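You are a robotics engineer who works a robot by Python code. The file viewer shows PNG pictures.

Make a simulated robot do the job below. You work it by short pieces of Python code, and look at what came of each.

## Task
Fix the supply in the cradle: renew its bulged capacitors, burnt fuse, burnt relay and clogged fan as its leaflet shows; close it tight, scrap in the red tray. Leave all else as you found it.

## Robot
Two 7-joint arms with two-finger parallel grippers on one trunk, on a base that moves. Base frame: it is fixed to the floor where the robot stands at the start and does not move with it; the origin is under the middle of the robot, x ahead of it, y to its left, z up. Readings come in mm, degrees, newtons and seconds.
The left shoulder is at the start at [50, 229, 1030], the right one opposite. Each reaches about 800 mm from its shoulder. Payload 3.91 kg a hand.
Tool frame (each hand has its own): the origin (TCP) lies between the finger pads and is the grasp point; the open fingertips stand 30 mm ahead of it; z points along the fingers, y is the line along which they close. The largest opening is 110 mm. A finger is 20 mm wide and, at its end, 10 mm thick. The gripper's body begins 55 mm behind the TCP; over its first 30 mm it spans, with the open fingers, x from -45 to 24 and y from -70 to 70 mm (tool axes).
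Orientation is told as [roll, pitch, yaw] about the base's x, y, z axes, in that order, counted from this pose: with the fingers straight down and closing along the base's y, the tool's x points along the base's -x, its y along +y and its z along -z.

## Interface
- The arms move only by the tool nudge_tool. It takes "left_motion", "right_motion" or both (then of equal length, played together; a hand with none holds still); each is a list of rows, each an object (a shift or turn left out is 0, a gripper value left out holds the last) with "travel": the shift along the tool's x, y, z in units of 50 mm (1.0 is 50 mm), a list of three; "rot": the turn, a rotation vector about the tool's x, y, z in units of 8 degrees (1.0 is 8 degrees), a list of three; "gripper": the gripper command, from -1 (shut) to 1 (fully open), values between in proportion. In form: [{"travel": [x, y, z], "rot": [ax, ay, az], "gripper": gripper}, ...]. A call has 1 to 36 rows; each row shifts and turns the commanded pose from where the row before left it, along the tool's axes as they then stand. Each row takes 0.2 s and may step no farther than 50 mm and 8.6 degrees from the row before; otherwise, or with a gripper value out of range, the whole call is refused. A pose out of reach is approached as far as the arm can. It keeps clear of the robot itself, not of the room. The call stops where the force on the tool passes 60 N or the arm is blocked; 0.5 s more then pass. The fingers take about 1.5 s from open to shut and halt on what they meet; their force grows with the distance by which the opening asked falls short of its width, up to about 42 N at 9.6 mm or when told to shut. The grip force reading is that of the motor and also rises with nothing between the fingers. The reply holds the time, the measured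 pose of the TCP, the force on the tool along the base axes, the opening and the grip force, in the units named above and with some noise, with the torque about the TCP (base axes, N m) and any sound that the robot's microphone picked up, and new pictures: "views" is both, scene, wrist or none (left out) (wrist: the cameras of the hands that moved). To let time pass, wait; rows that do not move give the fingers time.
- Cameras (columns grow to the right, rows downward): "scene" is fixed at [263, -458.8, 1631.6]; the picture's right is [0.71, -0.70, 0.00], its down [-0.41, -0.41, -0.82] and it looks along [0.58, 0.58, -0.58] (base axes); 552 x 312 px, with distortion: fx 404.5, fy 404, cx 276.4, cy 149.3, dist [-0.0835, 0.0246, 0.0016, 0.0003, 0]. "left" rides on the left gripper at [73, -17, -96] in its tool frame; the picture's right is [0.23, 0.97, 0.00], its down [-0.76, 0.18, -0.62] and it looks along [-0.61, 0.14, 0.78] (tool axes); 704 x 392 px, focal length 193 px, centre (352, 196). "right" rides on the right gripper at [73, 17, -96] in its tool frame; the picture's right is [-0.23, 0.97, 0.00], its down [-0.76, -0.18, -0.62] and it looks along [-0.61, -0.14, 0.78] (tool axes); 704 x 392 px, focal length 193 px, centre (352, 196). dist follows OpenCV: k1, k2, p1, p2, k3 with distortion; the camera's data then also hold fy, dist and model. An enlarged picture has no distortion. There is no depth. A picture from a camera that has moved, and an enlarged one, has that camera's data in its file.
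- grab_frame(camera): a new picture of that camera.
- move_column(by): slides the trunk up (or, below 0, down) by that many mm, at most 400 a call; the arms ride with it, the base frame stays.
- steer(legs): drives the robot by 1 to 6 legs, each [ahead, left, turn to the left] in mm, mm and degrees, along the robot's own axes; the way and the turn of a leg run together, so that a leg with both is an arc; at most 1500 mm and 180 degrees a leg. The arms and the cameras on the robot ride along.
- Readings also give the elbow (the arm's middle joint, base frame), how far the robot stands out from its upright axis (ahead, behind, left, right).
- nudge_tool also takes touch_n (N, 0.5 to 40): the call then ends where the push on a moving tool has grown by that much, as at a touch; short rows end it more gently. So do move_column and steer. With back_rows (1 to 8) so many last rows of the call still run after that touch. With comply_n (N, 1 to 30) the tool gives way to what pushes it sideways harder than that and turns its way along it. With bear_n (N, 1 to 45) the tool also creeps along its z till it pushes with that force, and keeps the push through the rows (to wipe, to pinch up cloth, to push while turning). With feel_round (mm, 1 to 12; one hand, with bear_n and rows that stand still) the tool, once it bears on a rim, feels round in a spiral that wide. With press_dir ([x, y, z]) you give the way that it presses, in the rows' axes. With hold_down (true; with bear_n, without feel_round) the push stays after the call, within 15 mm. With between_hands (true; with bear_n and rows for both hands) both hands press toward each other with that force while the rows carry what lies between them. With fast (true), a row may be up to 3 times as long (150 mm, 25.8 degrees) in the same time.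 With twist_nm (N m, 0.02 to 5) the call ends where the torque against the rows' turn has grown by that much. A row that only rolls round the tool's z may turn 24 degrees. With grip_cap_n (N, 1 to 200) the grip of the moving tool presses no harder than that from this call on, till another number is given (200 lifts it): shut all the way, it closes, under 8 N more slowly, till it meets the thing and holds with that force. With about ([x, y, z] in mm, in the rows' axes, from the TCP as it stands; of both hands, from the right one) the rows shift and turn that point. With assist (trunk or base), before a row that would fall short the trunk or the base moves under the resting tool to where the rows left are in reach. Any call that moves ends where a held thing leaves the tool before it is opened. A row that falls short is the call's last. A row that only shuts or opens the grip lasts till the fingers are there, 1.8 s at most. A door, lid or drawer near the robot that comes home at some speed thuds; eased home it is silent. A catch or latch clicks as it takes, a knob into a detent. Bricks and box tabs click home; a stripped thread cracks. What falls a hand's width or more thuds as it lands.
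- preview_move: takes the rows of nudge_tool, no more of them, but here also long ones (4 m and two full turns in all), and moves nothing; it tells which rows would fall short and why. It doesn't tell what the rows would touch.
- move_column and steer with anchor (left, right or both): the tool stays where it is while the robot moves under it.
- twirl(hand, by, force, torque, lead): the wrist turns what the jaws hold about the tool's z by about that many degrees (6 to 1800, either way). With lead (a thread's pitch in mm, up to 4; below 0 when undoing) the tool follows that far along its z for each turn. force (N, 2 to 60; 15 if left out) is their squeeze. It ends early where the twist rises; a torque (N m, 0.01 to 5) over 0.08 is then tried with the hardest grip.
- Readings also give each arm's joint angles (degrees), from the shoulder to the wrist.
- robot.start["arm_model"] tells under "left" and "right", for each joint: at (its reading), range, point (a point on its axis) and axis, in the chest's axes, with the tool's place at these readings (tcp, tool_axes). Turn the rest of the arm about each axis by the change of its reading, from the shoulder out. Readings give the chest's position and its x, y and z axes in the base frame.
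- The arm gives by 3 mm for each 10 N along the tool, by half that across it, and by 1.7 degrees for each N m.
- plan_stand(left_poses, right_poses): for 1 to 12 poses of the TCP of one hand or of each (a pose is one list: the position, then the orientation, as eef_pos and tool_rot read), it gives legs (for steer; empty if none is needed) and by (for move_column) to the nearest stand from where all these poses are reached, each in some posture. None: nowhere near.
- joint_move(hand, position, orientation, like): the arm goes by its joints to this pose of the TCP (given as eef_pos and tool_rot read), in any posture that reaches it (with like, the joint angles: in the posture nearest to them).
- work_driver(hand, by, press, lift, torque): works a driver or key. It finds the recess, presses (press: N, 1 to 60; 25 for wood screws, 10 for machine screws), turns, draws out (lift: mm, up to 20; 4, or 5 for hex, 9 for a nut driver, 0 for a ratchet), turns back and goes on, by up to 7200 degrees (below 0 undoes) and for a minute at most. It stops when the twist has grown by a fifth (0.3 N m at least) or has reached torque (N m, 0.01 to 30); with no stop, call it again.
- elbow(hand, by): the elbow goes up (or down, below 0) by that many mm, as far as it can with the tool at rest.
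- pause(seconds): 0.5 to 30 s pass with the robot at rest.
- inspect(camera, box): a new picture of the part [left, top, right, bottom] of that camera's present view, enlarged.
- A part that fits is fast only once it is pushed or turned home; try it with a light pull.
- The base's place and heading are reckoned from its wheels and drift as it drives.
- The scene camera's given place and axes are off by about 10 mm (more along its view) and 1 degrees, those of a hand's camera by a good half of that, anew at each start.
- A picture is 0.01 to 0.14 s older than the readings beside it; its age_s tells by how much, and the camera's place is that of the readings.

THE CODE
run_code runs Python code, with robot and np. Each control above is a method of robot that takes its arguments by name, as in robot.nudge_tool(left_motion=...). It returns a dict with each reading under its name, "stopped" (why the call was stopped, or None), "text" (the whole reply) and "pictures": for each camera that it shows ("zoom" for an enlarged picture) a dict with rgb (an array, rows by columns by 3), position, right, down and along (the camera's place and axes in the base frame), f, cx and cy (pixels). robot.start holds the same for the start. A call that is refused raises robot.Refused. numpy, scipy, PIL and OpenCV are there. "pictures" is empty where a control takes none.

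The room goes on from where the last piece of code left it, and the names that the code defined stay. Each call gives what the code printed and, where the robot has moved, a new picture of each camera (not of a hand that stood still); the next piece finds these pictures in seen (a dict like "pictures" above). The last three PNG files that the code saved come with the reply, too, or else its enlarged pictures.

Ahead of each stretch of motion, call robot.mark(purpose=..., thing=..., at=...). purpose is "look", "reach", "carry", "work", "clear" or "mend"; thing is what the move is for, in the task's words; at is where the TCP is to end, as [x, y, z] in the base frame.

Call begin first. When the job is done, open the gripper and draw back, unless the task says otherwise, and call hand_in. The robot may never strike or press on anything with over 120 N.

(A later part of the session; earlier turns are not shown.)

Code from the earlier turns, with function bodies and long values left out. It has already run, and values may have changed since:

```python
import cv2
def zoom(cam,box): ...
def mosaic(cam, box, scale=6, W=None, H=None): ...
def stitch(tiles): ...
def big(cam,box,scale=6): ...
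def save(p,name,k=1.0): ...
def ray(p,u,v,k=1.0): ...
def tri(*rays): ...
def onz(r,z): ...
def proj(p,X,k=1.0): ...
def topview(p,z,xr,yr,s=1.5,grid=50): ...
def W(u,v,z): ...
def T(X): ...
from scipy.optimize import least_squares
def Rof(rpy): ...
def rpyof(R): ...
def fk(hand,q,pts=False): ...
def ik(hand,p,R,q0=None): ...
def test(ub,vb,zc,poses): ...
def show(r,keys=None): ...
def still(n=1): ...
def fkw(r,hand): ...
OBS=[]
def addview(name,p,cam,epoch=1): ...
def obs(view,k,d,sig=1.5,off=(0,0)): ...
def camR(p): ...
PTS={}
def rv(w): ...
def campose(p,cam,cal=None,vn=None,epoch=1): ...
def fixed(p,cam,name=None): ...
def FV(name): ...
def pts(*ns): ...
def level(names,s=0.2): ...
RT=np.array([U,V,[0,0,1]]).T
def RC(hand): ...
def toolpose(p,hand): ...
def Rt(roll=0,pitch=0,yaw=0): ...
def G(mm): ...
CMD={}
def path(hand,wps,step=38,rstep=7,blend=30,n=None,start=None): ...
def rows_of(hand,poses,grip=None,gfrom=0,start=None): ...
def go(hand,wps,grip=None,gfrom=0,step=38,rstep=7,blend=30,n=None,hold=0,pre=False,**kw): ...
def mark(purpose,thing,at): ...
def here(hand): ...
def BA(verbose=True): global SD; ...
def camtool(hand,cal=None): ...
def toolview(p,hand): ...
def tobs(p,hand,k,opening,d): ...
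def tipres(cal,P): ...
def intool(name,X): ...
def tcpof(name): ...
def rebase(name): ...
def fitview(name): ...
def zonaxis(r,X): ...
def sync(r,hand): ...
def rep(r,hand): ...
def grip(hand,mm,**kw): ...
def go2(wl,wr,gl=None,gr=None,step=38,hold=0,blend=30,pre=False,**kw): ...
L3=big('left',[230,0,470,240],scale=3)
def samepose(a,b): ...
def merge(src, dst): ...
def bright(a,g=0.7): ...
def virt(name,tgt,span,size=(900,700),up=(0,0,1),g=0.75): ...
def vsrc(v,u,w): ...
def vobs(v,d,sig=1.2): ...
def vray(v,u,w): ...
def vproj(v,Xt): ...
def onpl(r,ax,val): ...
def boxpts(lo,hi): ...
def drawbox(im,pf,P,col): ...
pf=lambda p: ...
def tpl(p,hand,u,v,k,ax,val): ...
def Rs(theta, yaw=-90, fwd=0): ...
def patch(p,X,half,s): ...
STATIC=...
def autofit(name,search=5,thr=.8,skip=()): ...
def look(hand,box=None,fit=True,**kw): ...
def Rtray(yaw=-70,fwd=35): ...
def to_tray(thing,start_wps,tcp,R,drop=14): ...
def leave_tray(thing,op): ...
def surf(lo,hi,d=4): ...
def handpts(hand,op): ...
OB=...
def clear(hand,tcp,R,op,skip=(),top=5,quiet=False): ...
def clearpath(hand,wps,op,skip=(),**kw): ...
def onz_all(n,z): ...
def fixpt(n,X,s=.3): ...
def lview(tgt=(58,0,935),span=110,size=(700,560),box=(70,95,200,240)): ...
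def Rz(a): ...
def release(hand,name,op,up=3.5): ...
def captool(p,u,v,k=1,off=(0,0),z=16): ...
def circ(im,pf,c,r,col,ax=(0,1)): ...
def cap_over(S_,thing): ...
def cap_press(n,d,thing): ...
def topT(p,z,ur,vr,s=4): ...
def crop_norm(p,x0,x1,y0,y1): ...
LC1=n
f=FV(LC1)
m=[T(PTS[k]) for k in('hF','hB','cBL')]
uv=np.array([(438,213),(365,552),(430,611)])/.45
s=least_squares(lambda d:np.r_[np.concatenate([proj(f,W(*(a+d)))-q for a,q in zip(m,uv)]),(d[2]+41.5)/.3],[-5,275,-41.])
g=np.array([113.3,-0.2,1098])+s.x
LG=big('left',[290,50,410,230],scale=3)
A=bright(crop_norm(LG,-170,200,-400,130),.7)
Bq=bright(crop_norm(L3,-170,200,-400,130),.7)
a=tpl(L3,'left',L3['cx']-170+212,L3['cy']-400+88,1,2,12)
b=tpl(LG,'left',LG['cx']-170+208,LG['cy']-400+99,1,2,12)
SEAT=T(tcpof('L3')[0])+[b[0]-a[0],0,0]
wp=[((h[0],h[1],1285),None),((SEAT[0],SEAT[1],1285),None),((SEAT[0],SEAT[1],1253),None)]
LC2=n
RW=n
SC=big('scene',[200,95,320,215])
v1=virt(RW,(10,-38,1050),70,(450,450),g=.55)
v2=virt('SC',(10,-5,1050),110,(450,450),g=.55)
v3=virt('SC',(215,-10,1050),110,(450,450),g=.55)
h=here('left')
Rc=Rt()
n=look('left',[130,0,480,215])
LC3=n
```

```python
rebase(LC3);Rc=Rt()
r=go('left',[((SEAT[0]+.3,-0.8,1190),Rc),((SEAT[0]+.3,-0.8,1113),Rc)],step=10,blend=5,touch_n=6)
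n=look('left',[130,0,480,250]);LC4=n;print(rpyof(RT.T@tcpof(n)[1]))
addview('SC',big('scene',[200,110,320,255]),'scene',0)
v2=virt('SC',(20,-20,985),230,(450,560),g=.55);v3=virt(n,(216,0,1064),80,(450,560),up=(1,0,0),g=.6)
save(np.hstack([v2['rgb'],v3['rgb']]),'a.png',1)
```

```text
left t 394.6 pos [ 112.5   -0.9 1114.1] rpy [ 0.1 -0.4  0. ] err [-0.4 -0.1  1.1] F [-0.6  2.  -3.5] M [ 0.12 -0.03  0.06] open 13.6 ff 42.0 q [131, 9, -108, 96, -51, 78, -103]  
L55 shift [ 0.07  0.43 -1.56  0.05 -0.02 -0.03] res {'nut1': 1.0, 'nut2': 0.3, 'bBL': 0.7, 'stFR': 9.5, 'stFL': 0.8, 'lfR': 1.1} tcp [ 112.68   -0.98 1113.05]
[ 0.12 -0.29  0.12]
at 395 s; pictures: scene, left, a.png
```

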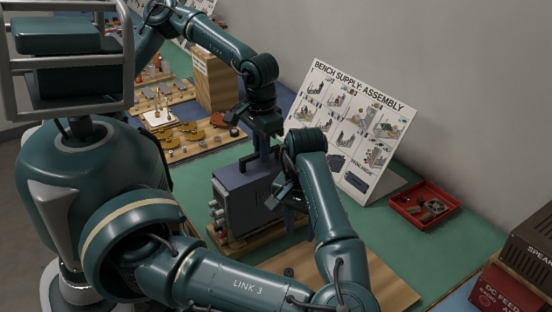

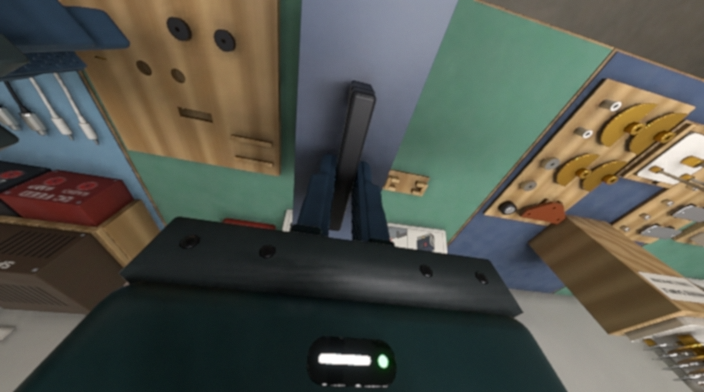

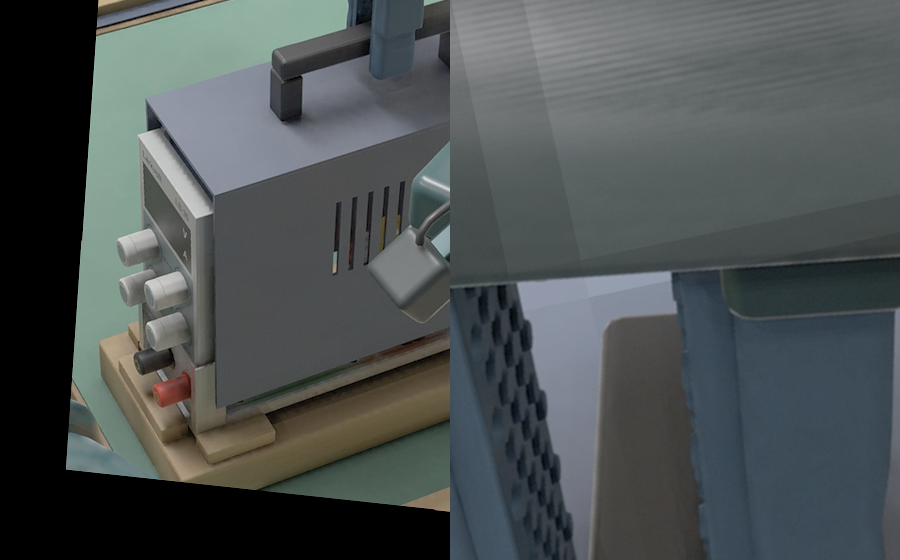

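```python
OBS[:]=[o for o in OBS if not(o[0]==LC4 and o[1]=='stFR')];fitview(LC4);rebase(LC4);h=here('left')
r=go('left',[((SEAT[0],-0.8,1094),None)],step=3,touch_n=9)
n=look('left',[130,0,480,250],skip=('stFR',));LC5=n;print(rpyof(RT.T@tcpof(n)[1]))
addview('SC',big('scene',[200,110,320,255]),'scene',0)
v2=virt('SC',(20,-20,985),230,(450,560),g=.55);v3=virt('S',(20,-20,985),230,(450,560),g=.55)
save(np.hstack([v3['rgb'],v2['rgb']]),'a.png',1)
```

```text
L55 shift [ 0.12  0.69 -1.05  0.06 -0.01 -0.03] res {'nut1': 0.8, 'nut2': 0.4, 'bBL': 0.8, 'stFL': 0.5, 'lfR': 0.7} tcp [ 112.65   -0.7  1113.54]
left t 396.4 pos [ 112.7    0.7 1098.6] rpy [-0.1  0.1  0. ] err [0.1 1.5 4.6] F [2.4 2.8 2. ] M [0.05 0.22 0.03] open 13.6 ff 41.5 q [129, 9, -109, 97, -52, 76, -102]  
L56 shift [-0.32  0.9  -1.29  0.07  0.01 -0.05] res {'nut1': 0.9, 'nut2': 0.3, 'bBL': 0.9, 'stFL': 0.5, 'lfR': 0.9} tcp [ 113.61   -0.42 1097.89]
[-0.09  0.15  0.06]
at 396 s; pictures: scene, left, a.png
```

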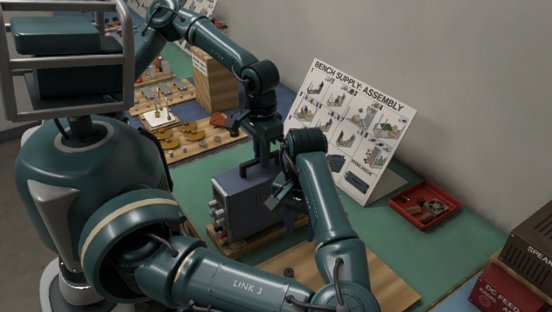

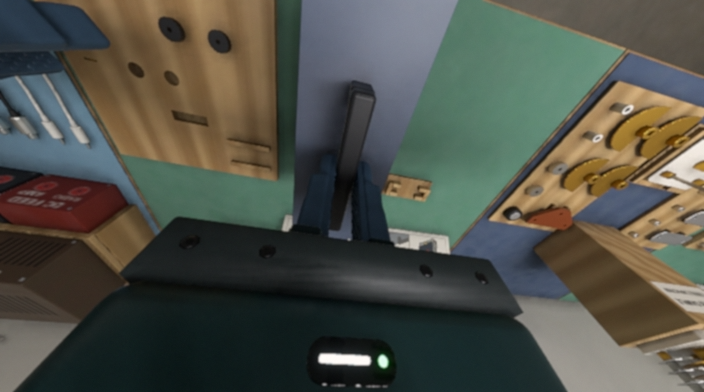

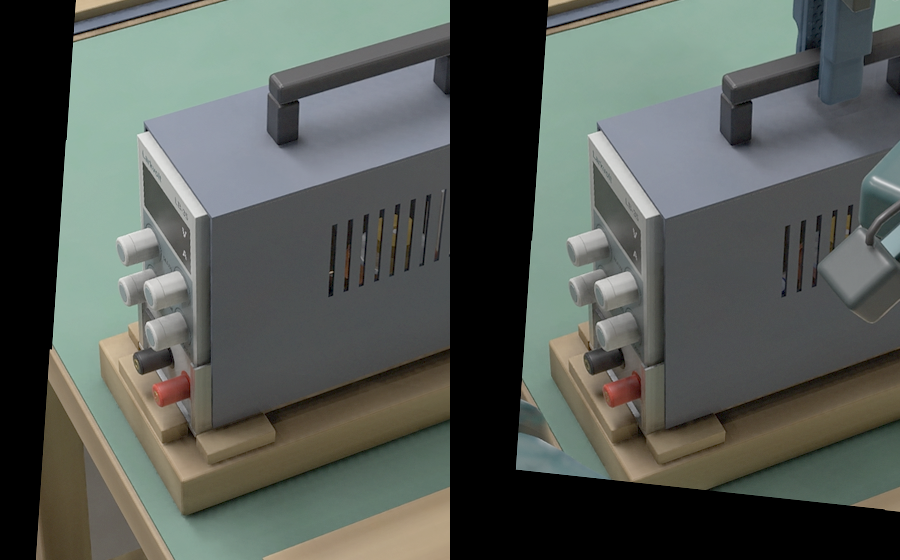

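```python
mark("clear","the cover",(100,200,1160))
c=CMD['left'];p=c[0]+RT@[-1.0,0,3.2]
r=robot.nudge_tool(left_motion=rows_of('left',[(p,c[1])])+[{'gripper':G(36)}]);CMD['left'][0]=tcpof(LC5)[0]+RT@[-1,0,0];rep(r,'left')
rebase(RW);n1=T(PTS['nut1']);n2=T(PTS['nut2']);h=here('left');print(n1,n2)
mark("reach","first thumb nut",(n1[0],n1[1],n1[2]+21.5))
r=go2([((h[0],h[1],1150),None),((110,90,1165),None),((100,210,1160),None)],[((n1[0],n1[1],985),Rt()),((n1[0],n1[1],n1[2]+46),None)],blend=14,step=34,hold=1)
n=look('right',[240,40,480,215]);NN1=n
vv=virt(n,n1,40,(400,400),up=(1,0,0),g=.55)
addview('SC',big('scene',[200,130,320,255]),'scene',0);v2=virt('SC',(110,-10,1000),330,(600,400),g=.6)
save(np.hstack([vv['rgb'],v2['rgb']]),'a.png')
```

```text
left t 397.3 pos [ 111.6   -1.7 1097.8] rpy [-0.3 -0.3  0. ] err [-1.  -1.3 -0.1] F [0.2 0.5 0. ] M [0.03 0.01 0.03] open 35.5 ff 0.0 q [129, 9, -109, 98, -52, 76, -102]  
[  74.37 -174.49  886.82] [  75.14 -229.32  886.9 ]
left t 399.5 pos [  99.8  210.1 1160.1] rpy [-0.4 -0.3  0. ] err [-0.2  0.1  0.1] F [0.5 0.1 0.9] M [-0.03 -0.06 -0.01] open 35.5 ff 0.0 q [140, 47, -112, 114, -54, 92, -118]  
right t 399.5 pos [  72.5 -175.9  936. ] rpy [-0.2 -0.3  0.3] err [-1.9 -1.4  3.2] F [ 0.3 -1.4  0.5] M [-0.04  0.   -0.02] open 35.7 ff 0.0 q [85, 58, -92, 131, -96, 87, -108]  
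R57 too few landmarks ['nut2']
at 400 s; pictures: scene, right, left, a.png
```

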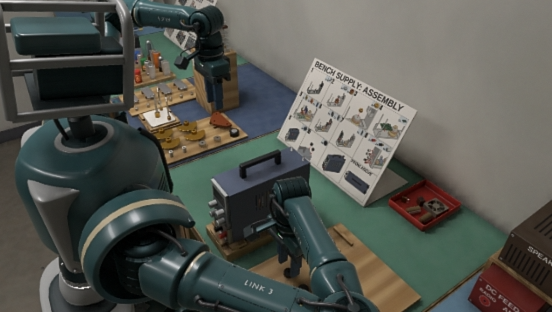

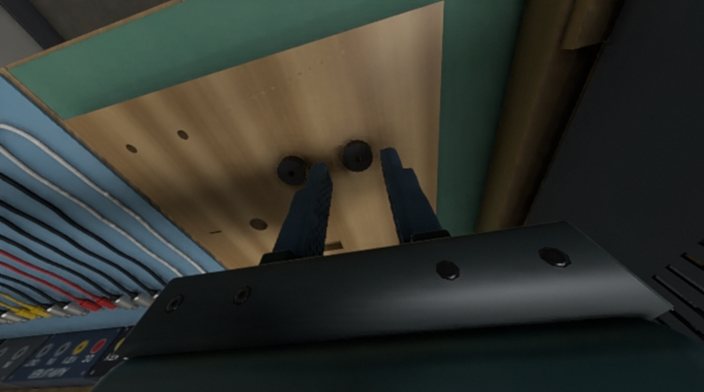

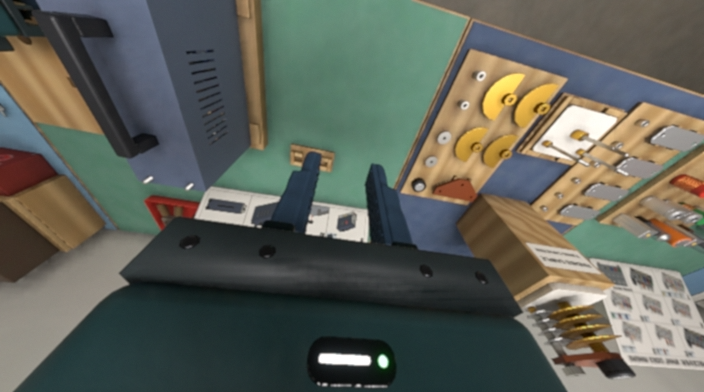

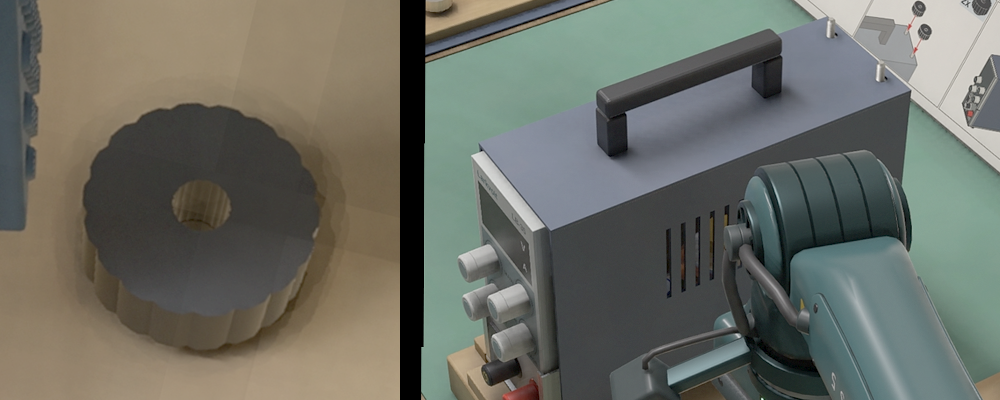

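```python
vobs(vv,dict(nut1=(201.5,206)),.8);fitview(NN1);rebase(NN1)
r=go('right',[((n1[0],n1[1],n1[2]+31),Rt()),((n1[0],n1[1],n1[2]+21.3),None)],step=12,blend=4,grip=31)
r=grip('right',0)
P=big('right',[300,140,410,200]);tv=toolview(P,'right');im=bright(tv['rgb'],.5).copy();circ(im,lambda p:proj(tv,p),(0,0,21.3),2.9,(255,0,0));circ(im,lambda p:proj(tv,p),(0,0,21.3),12,(255,0,0));save(im[60:340,180:480],'a.png',1.5)
```

```text
R57 shift [ 0.33  0.14  0.62 -0.   -0.01 -0.  ] res {'nut2': 0.2, 'nut1': 0.2} tcp [  72.82 -176.08  933.07]
right t 400.8 pos [  74.1 -173.2  910.7] rpy [ 0.3  0.4 -0.3] err [-0.3  1.3  2.6] F [-0.3  0.   0.3] M [ 0.02 -0.01 -0.03] open 30.8 ff 0.0 q [82, 57, -94, 129, -100, 85, -108]  
right t 401.3 pos [  74.  -173.1  910.6] rpy [ 0.3  0.4 -0.3] err [-0.4  1.4  2.5] F [0.3 0.1 0.6] M [0.01 0.01 0.02] open 22.6 ff 42.2 q [82, 57, -94, 129, -100, 85, -108]
at 401 s; pictures: scene, right, a.png
```

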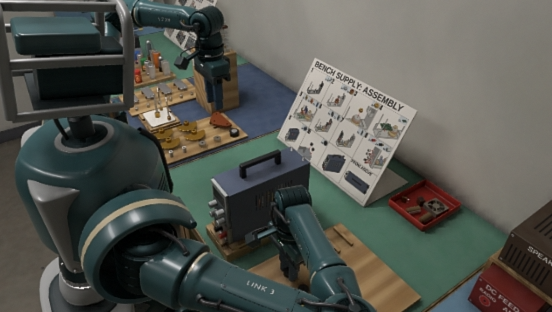

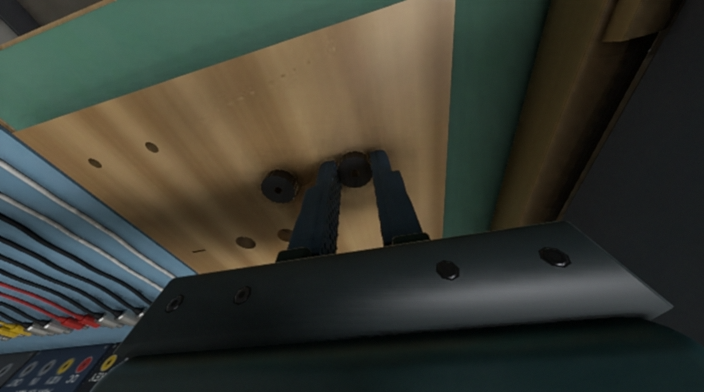

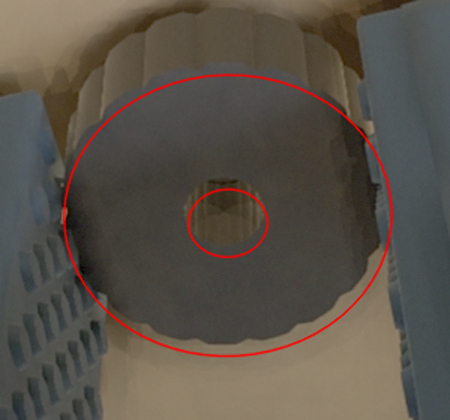

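```python
OB['top']=((3,-41,902),(225,41,1051));OB['handle']=((52,-9,1051),(165,9,1088));OB.pop('cover');STATIC.pop('nut1');OB.pop('nut1')
sR=(T(PTS['studR'])+T(PTS['nutR']))/2;sL=(T(PTS['studL'])+T(PTS['nutL']))/2;pts('studR','nutR','studL','nutL','cBR','cBL')
def nut_over(s,thing,zb):
    mark("carry",thing,(s[0],s[1],1091));h=here('right')
    wp=[((h[0],h[1],1010),None),((150,-150,1135),None),((s[0],s[1]-15,1135),None),((s[0],s[1],1106),None)]
    clearpath('right',wp,23,blend=14)
    r=go('right',wp,blend=14,step=38,hold=2)
    n=look('right',[240,0,500,215],skip=('studR','studL','stFR','tstud'))
    va=virt(n,(s[0],s[1],1062),60,(450,450),up=(1,0,0),g=.55);im=va['rgb'].copy()
    circ(im,lambda p:vproj(va,p),(s[0],s[1],1051),2.5,(0,255,255));z=T(tcpof(n)[0])[2]-zb
    circ(im,lambda p:vproj(va,p),(s[0],s[1],z),2.9,(255,0,0));circ(im,lambda p:vproj(va,p),(s[0],s[1],z),12,(255,0,0))
    nl=look('left',[100,120,230,230],fit=False);vb=virt(nl,(s[0],s[1],1066),50,(450,450),g=.55)
    save(np.hstack([im,vb['rgb']]),'a.png');return n
NS1=nut_over(sR,"first thumb nut to the right stud",22.9)
```

```text
studR [ 216.77  -23.47 1061.88] [0.41 0.33 0.58]
nutR [ 216.55  -23.44 1065.11] [0.53 0.36 0.82]
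studL [ 216.5    24.31 1062.28] [0.62 0.34 0.98]
nutL [ 216.1    24.24 1065.55] [0.54 0.33 0.8 ]
cBR [ 224.63  -40.14 1051.  ] [0.42 0.37 0.62]
cBL [ 224.43   40.86 1050.91] [0.55 0.43 0.67]
path [((13.0, 'finger1', 'stud'), 11), ((23.2, 'finger1', 'stud'), 10), ((23.4, 'finger-1', 'nut2'), 0)]
right t 404.3 pos [ 219.   -24.9 1109. ] rpy [ 0.1 -0.1 -0.2] err [ 2.3 -1.5  3. ] F [-0.1  0.6 -0.4] M [-0.06 -0.01 -0.01] open 22.6 ff 41.8 q [106, 18, -88, 81, -76, 100, -116]  
R58 shift [-0.56  0.03  1.3   0.02  0.   -0.06] res {'bBL': 0.8, 'stFL': 0.5, 'lfR': 3.4} tcp [ 218.52  -23.87 1108.08]
at 404 s; pictures: scene, right, a.png
```

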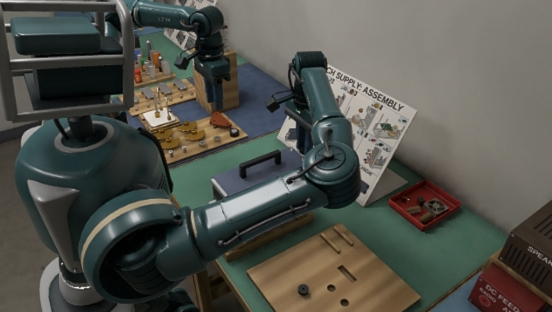

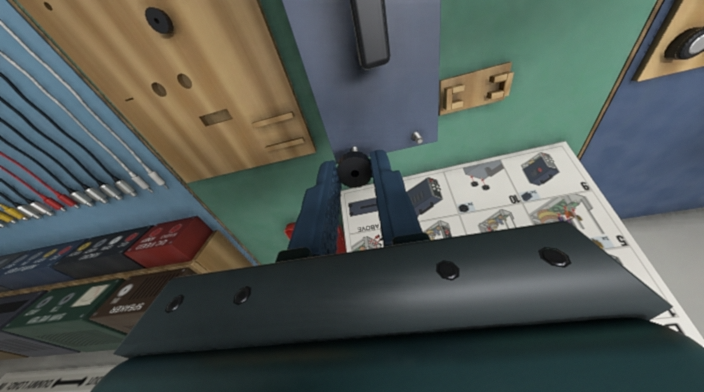

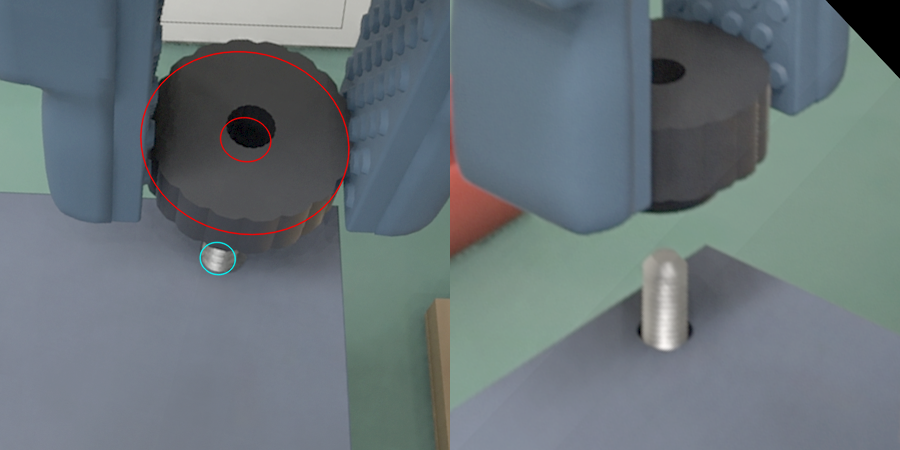

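```python
rebase(NS1);h=here('right');p=h+[-1.0,0.55,0]
r=go('right',[(p+[0,0,-3],None),((p[0],p[1],1085),None)],step=3,blend=0,touch_n=4)
nl=look('left',[100,120,230,230],fit=False);vb=virt(nl,(sR[0],sR[1],1060),50,(450,400),g=.55);save(vb,'a.png')
```

```text
right t 406.3 pos [ 216.8  -23.5 1091.2] rpy [ 0.1  0.  -0.2] err [-0.7 -0.2  6.2] F [ 0.6 -0.4 -0.1] M [ 0.03 -0.03 -0.02] open 22.6 ff 42.4 q [104, 18, -88, 83, -77, 98, -115] STOP: stopped in row 8 (right hand): the force on the tool changed by as much as was asked; the commanded pose now l
at 406 s; pictures: scene, right, a.png
```

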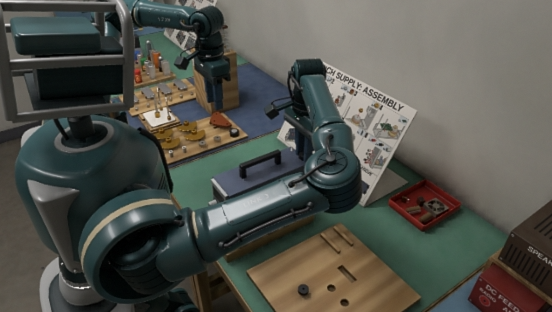

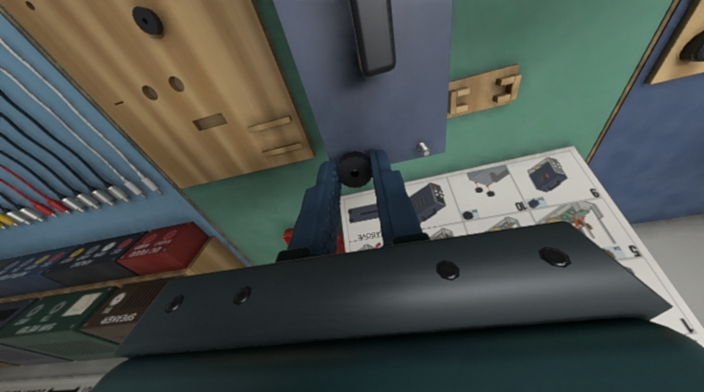

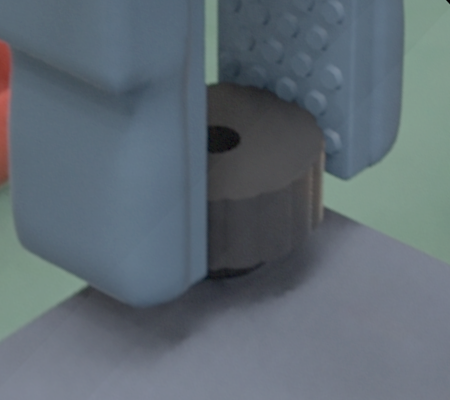

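```python
mark("work","screw down the right thumb nut",(sR[0],sR[1],1087))
r=robot.twirl(hand='right',by=1800,force=15,torque=0.5,lead=0.8); rep(r,'right');print(r['stopped'])
nl=look('left',[100,120,230,230],fit=False);vb=virt(nl,(sR[0],sR[1],1060),50,(450,400),g=.55)
P=big('right',[300,140,410,200]);save(np.hstack([vb['rgb'][:390],bright(P['rgb'][:390,130:560],.55)]),'a.png')
```

```text
right t 466.2 pos [ 215.   -23.3 1089.4] rpy [-0.1  0.  72.9] err [-3.3 -0.2 -0.8] F [-0.6  0.8 -0.7] M [ 0.02  0.01 -0.03] open 36.3 ff 0.0 q [104, 18, -88, 83, -78, 98, 172]  ['fingers rolled: 1190.0', 'strokes: 7']
None
at 466 s; pictures: scene, right, a.png
```

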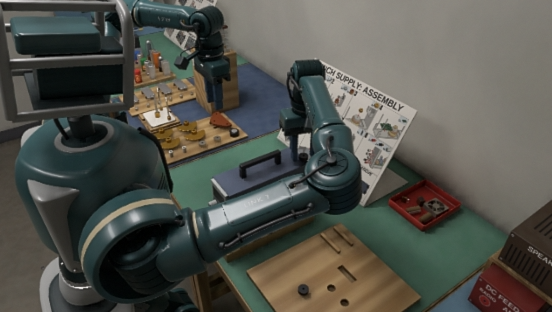

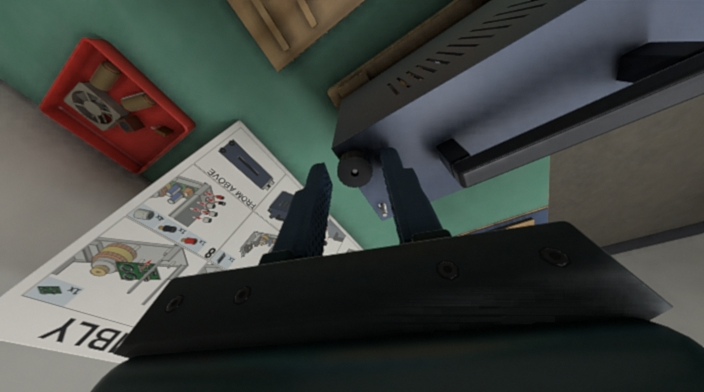

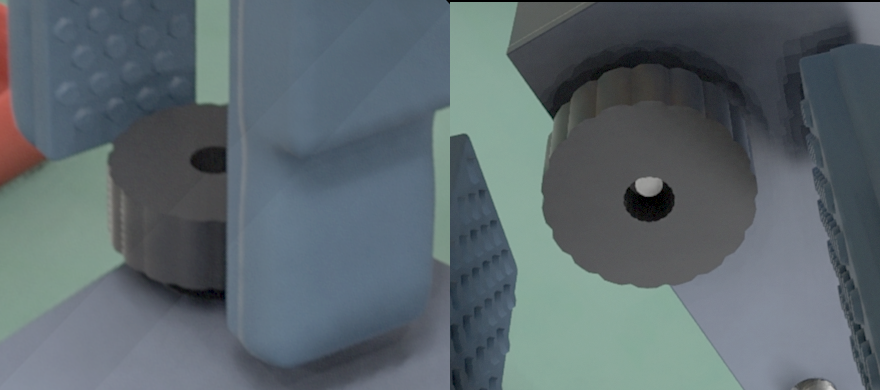

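```python
r=robot.twirl(hand='right',by=720,force=15,torque=0.5,lead=0.8); rep(r,'right');print(r['stopped'])
P=big('right',[300,140,410,200]);save(bright(P['rgb'][:390,130:560],.55),'a.png')
```

```text
right t 508.4 pos [ 215.   -24.2 1087.5] rpy [ 0.   0.  98.7] err [-3.3 -1.1 -2.7] F [-0.5  0.3 -0.5] M [-0.02 -0.01 -0.04] open 37.0 ff 0.0 q [101, 18, -83, 83, -81, 101, 147] STOP: it turns too hard, or the strokes slip, at about 0.29 N m ['fingers rolled: 266.0', 'strokes: 5']
it turns too hard, or the strokes slip, at about 0.29 N m
at 508 s; pictures: scene, right, a.png
```

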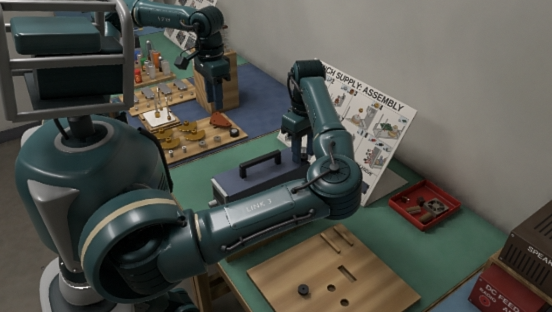

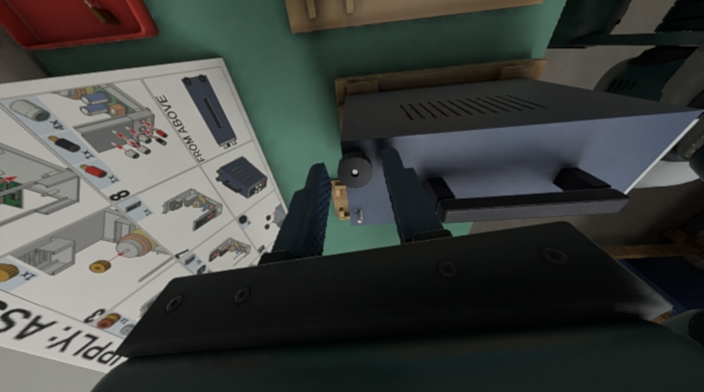

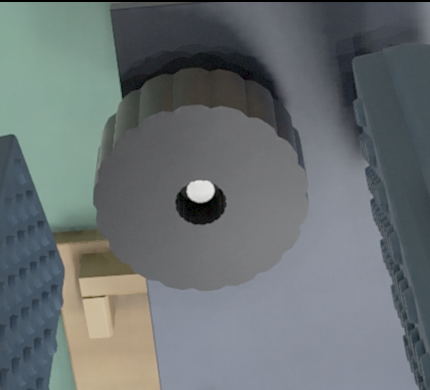

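```python
sync(r,'right');h=here('right');RN=Rt(yaw=180);OB['nutR']=((204,-36,1051),(229,-11,1066))
mark("reach","second thumb nut",(n2[0],n2[1],n2[2]+21.5))
wp=[((h[0],h[1],1130),None),((165,-175,1120),Rt(yaw=135)),((n2[0],n2[1],990),RN),((n2[0],n2[1],n2[2]+46),None)]
clearpath('right',wp,37,blend=14,skip=('nutR','stud','ledge','wall','top'));go('right',wp,pre=True)
r=go('right',wp,blend=14,step=38,hold=1)
n=look('right',[200,20,520,215]);NN2=n
vv=virt(n,n2,40,(400,400),up=(1,0,0),g=.55);save(vv,'a.png')
```

```text
path [((16.9, 'finger1', 'nut2'), 15), ((23.7, 'finger1', 'handle'), 0), ((27.6, 'finger1', 'nut2'), 14)]
16 every row is in reach
right t 512.0 pos [  74.5 -229.2  933.1] rpy [ -0.3   0.2 179.9] err [-0.6  0.1  0.2] F [ 1.2 -0.1 -0.2] M [-0.01 -0.01  0.03] open 37.0 ff 0.1 q [89, 68, -96, 130, -95, 84, 62]  
R62 shift [ 1.94  0.3   0.18  0.08 -0.04 -0.04] res {'h1': 0.9, 'h2': 1.5, 'bFL': 0.7} tcp [  76.2  -229.63  932.89]
at 512 s; pictures: scene, right, a.png
```

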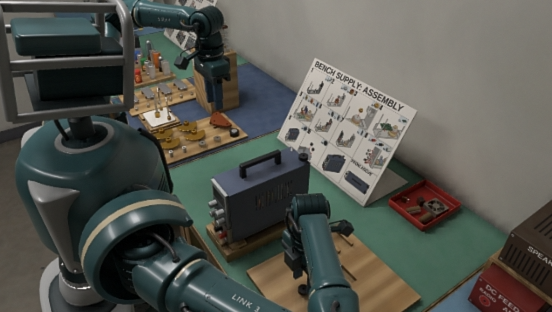

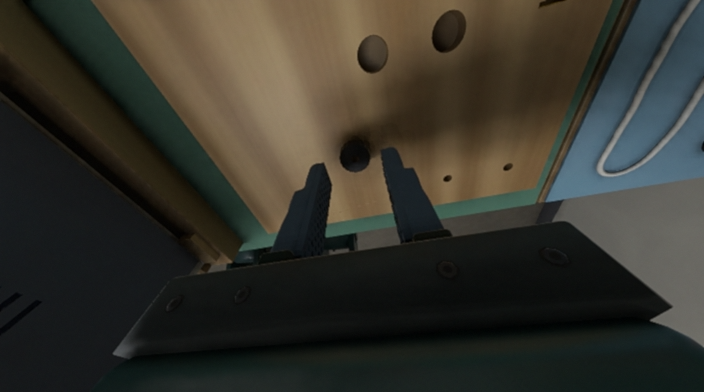

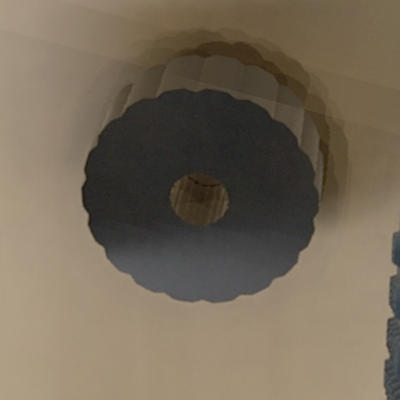

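```python
vobs(vv,dict(nut2=(199.5,199.5)),.8);fitview(NN2);rebase(NN2)
r=go('right',[((n2[0],n2[1],n2[2]+31),RN),((n2[0],n2[1],n2[2]+20.8),None)],step=12,blend=4,grip=31)
r=grip('right',0)
P=big('right',[300,140,410,200]);tv=toolview(P,'right');im=bright(tv['rgb'],.5).copy();circ(im,lambda p:proj(tv,p),(0,0,21.3),2.9,(255,0,0));circ(im,lambda p:proj(tv,p),(0,0,21.3),12,(255,0,0));save(im[60:340,180:480],'b.png',1.3)
STATIC.pop('nut2');OB.pop('nut2')
NS2=nut_over(sL,"second thumb nut to the left stud",21.3)
```

```text
R62 shift [ 1.87  0.24  0.17  0.08 -0.05 -0.05] res {'h1': 1.0, 'h2': 1.4, 'bFL': 0.9, 'nut2': 0.1} tcp [  76.15 -229.68  932.88]
right t 513.2 pos [  73.9 -230.2  908.9] rpy [   0.3    0.  -179.6] err [-1.3 -0.9  1.2] F [-0.6  0.1 -0.2] M [ 0.01 -0.02 -0.01] open 30.9 ff 0.1 q [86, 67, -98, 129, -99, 82, 62]  
right t 513.8 pos [  73.9 -230.3  908.9] rpy [   0.3    0.  -179.6] err [-1.2 -1.   1.2] F [-0.3  0.   0.6] M [0.02 0.   0.  ] open 21.8 ff 42.0 q [86, 67, -98, 129, -99, 82, 62]  
path [((13.0, 'finger1', 'stud'), 13), ((21.7, 'finger1', 'nutR'), 12), ((23.9, 'finger-1', 'board'), 0)]
right t 517.1 pos [ 216.5   24.7 1105.9] rpy [   0.3    0.  -179.6] err [ 0.2  0.4 -0.1] F [-1.  -0.3 -0.4] M [-0.01 -0.01  0.04] open 21.7 ff 41.7 q [107, 10, -89, 76, -75, 98, 66]  
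R63 shift [ 0.45  0.02  0.91  0.03 -0.02  0.15] res {'h2': 0.6, 'stFL': 0.6} tcp [ 215.39   25.13 1104.61]
at 517 s; pictures: scene, right, b.png, a.png
```

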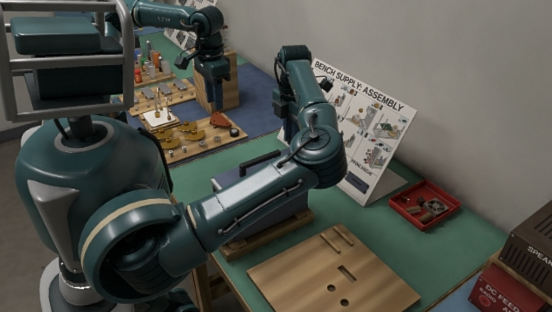

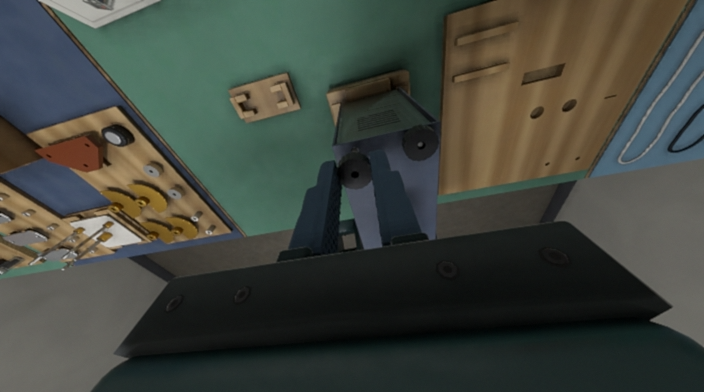

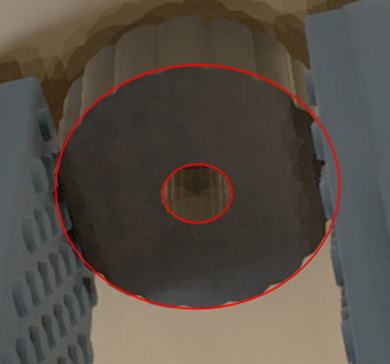

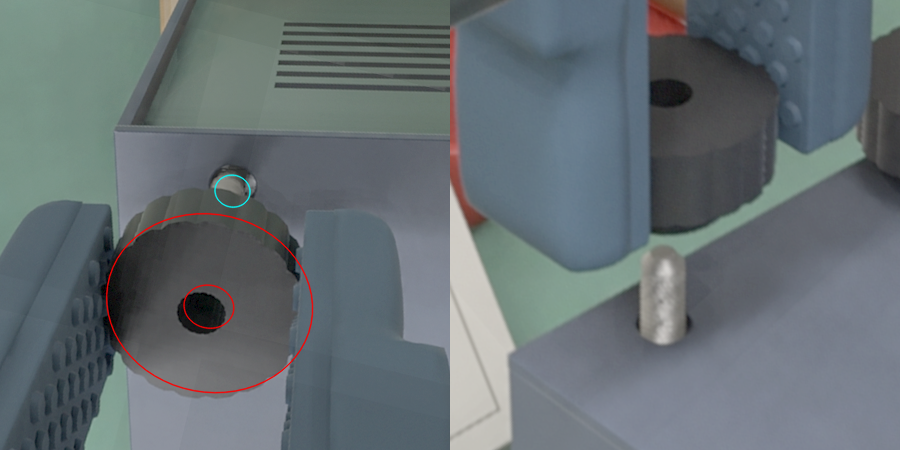

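```python
rebase(NS2);h=here('right');p=h+[1.4,-0.85,0]
r=go('right',[(p+[0,0,-1.5],None),((p[0],p[1],1083),None)],step=3,blend=0,touch_n=4)
nl=look('left',[100,120,230,230],fit=False);vb=virt(nl,(sL[0],sL[1],1060),50,(400,340),g=.55);save(vb,'a.png')
```

```text
right t 519.2 pos [ 215.5   25.1 1089.3] rpy [   0.4   -0.1 -179.7] err [-1.3  0.8  6.3] F [-0.1  0.3  1. ] M [-0.08  0.    0.02] open 21.7 ff 42.0 q [106, 10, -90, 77, -76, 97, 66] STOP: stopped in row 8 (right hand): the force on the tool changed by as much as was asked; the commanded pose now l
at 519 s; pictures: scene, right, a.png
```

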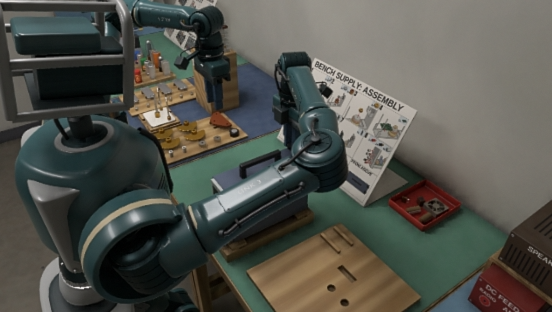

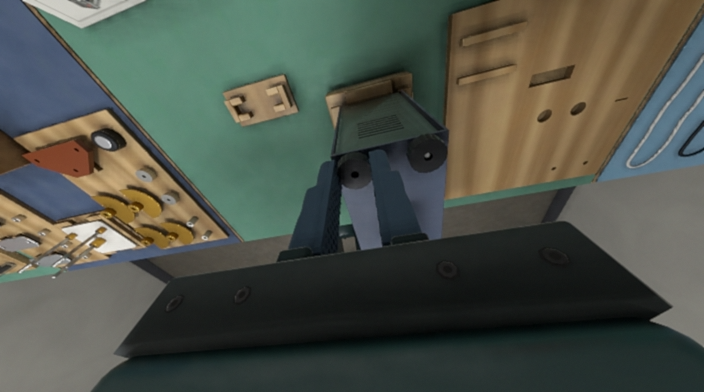

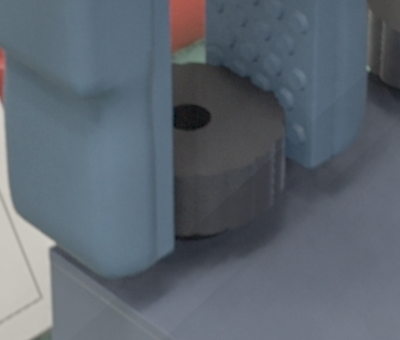

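```python
mark("work","screw down the left thumb nut",(sL[0],sL[1],1085))
r=robot.twirl(hand='right',by=1800,force=15,torque=0.5,lead=0.8); rep(r,'right');print(r['stopped'])
P=big('right',[300,140,410,200]);save(bright(P['rgb'][:390,130:560],.55),'a.png',.8)
```

```text
right t 585.5 pos [ 216.6   25.  1088.7] rpy [ 0.  -0.5 89.6] err [-0.5 -0.5  0.4] F [-0.2 -0.   0.3] M [ 0.03 -0.   -0.01] open 35.4 ff 0.0 q [104, 11, -88, 77, -77, 97, 157]  ['fingers rolled: 1170.0', 'strokes: 8']
None
at 585 s; pictures: scene, right, a.png
```

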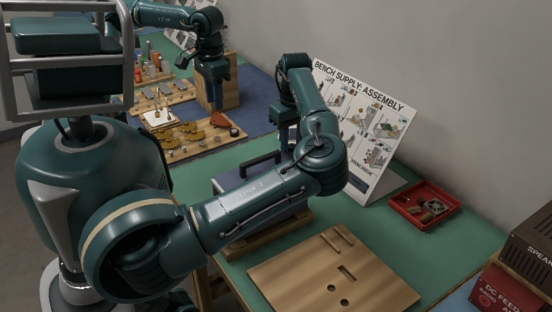

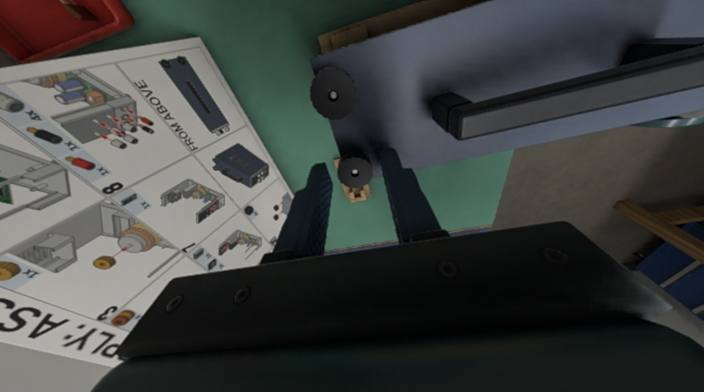

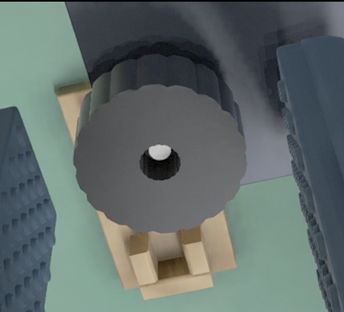

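```python
r=robot.twirl(hand='right',by=720,force=15,torque=0.5,lead=0.8); rep(r,'right');print(r['stopped'])
P=big('right',[300,140,410,200]);save(bright(P['rgb'][:390,130:560],.55),'a.png',.8)
```

```text
right t 634.9 pos [ 216.4   24.8 1088.2] rpy [  -0.1    0.3 -137.9] err [-0.6 -0.7 -0.1] F [-0.4  0.1  0.2] M [-0.    0.01  0.01] open 35.7 ff 0.1 q [99, 10, -81, 77, -83, 102, 26] STOP: it turns too hard, or the strokes slip, at about 0.31 N m ['fingers rolled: 389.0', 'strokes: 6']
it turns too hard, or the strokes slip, at about 0.31 N m
at 635 s; pictures: scene, right, a.png
```

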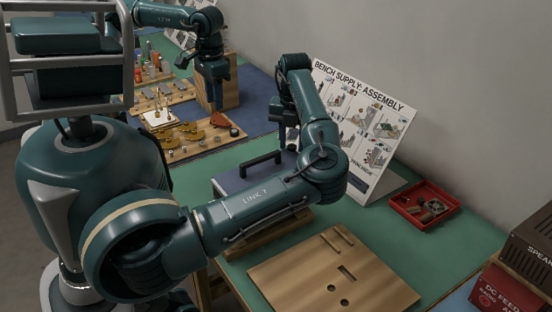

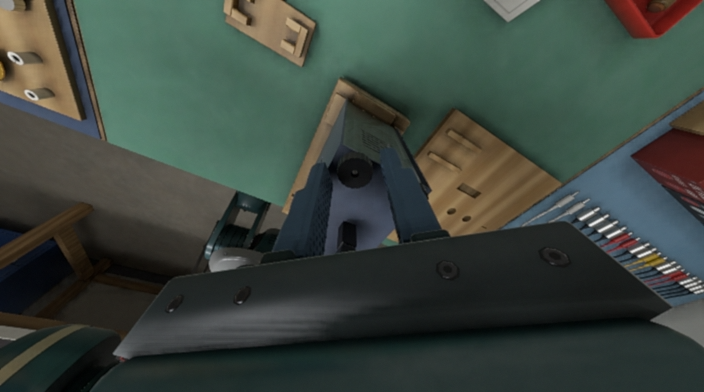

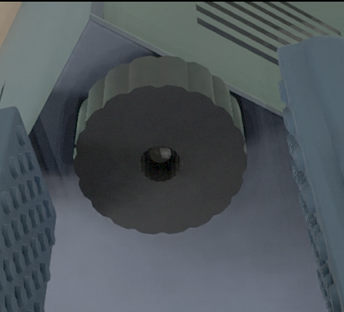

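```python
sync(r,'right');h=here('right')
mark("clear","the closed supply",(120,-250,1160))
wp=[((h[0],h[1],1160),None),((120,-250,1160),Rt(yaw=-90))]
r=go('right',wp,grip=110,gfrom=3,blend=25,step=36,hold=1)
addview('SC',big('scene',[195,130,325,265]),'scene',0)
v2=virt('SC',(110,-10,985),330,(600,520),g=.6);v3=virt('S',(110,-10,985),330,(600,520),g=.6);save(np.hstack([v3['rgb'],v2['rgb']]),'a.png')
nl=look('left',[100,120,230,230],fit=False);vb=virt(nl,(216,0,1058),100,(600,380),g=.55)
p=zoom('scene',[380,172,472,236]);t=cv2.resize(bright(p['rgb'],.7),(600,380));save(np.hstack([vb['rgb'],t]),'b.png')
```

```text
right t 637.6 pos [ 117.3 -250.2 1161.6] rpy [  0.   -0.1 -89.9] err [-2.7 -0.2  1.6] F [ 0.7  0.5 -0.7] M [ 0.02 -0.01 -0.02] open 109.7 ff 0.1 q [120, 60, -90, 108, -67, 109, -38]
at 638 s; pictures: scene, right, a.png, b.png
```

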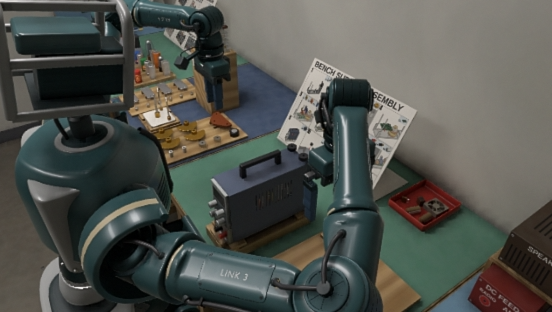

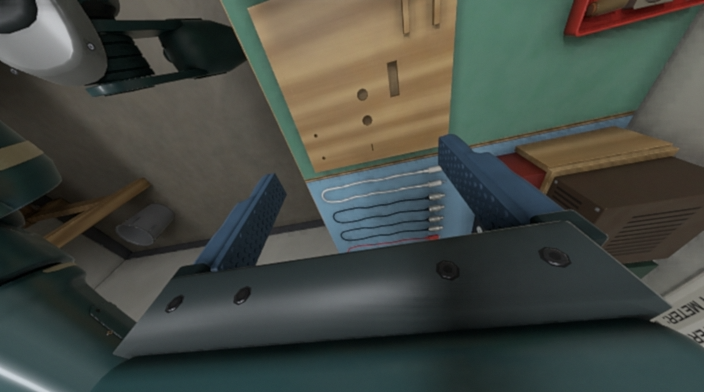

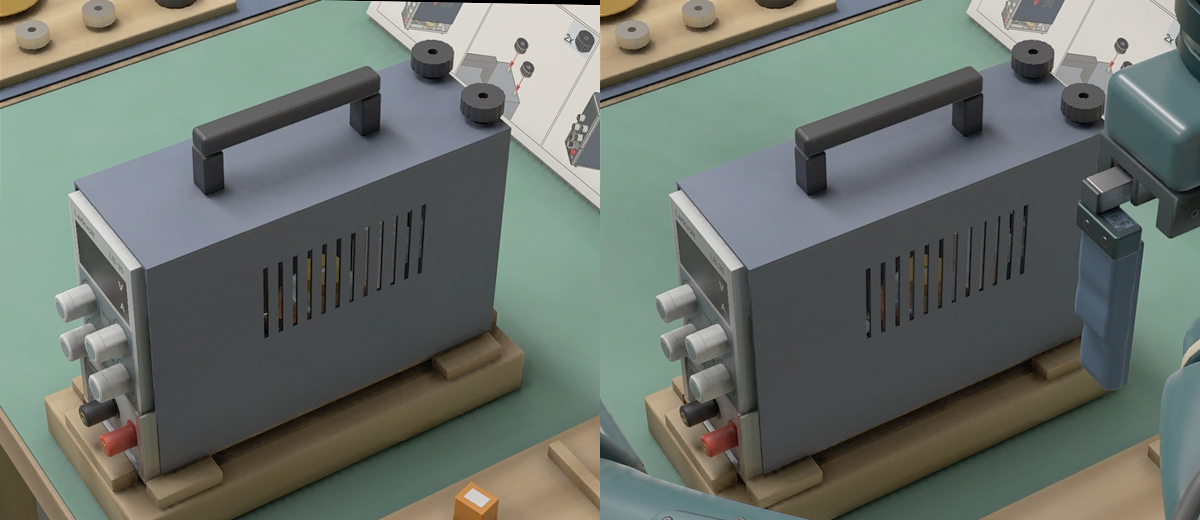

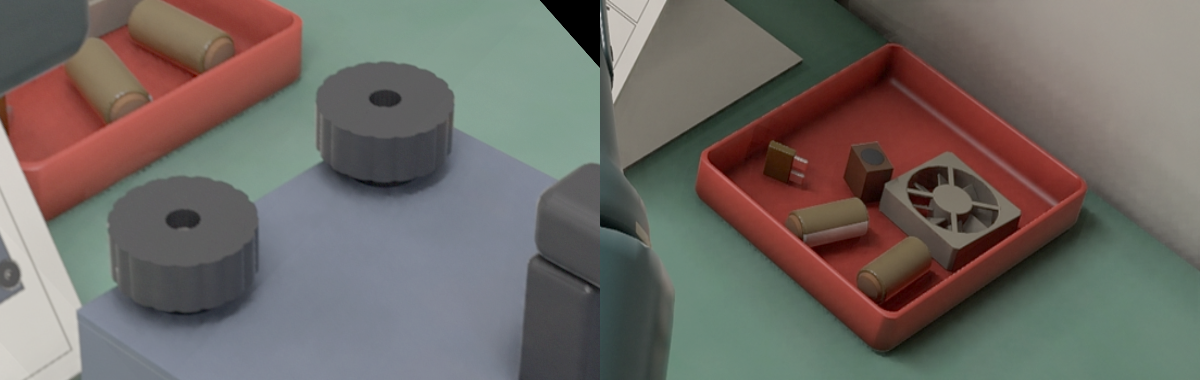

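Request:
hand_in()

```text
Handed in.
```

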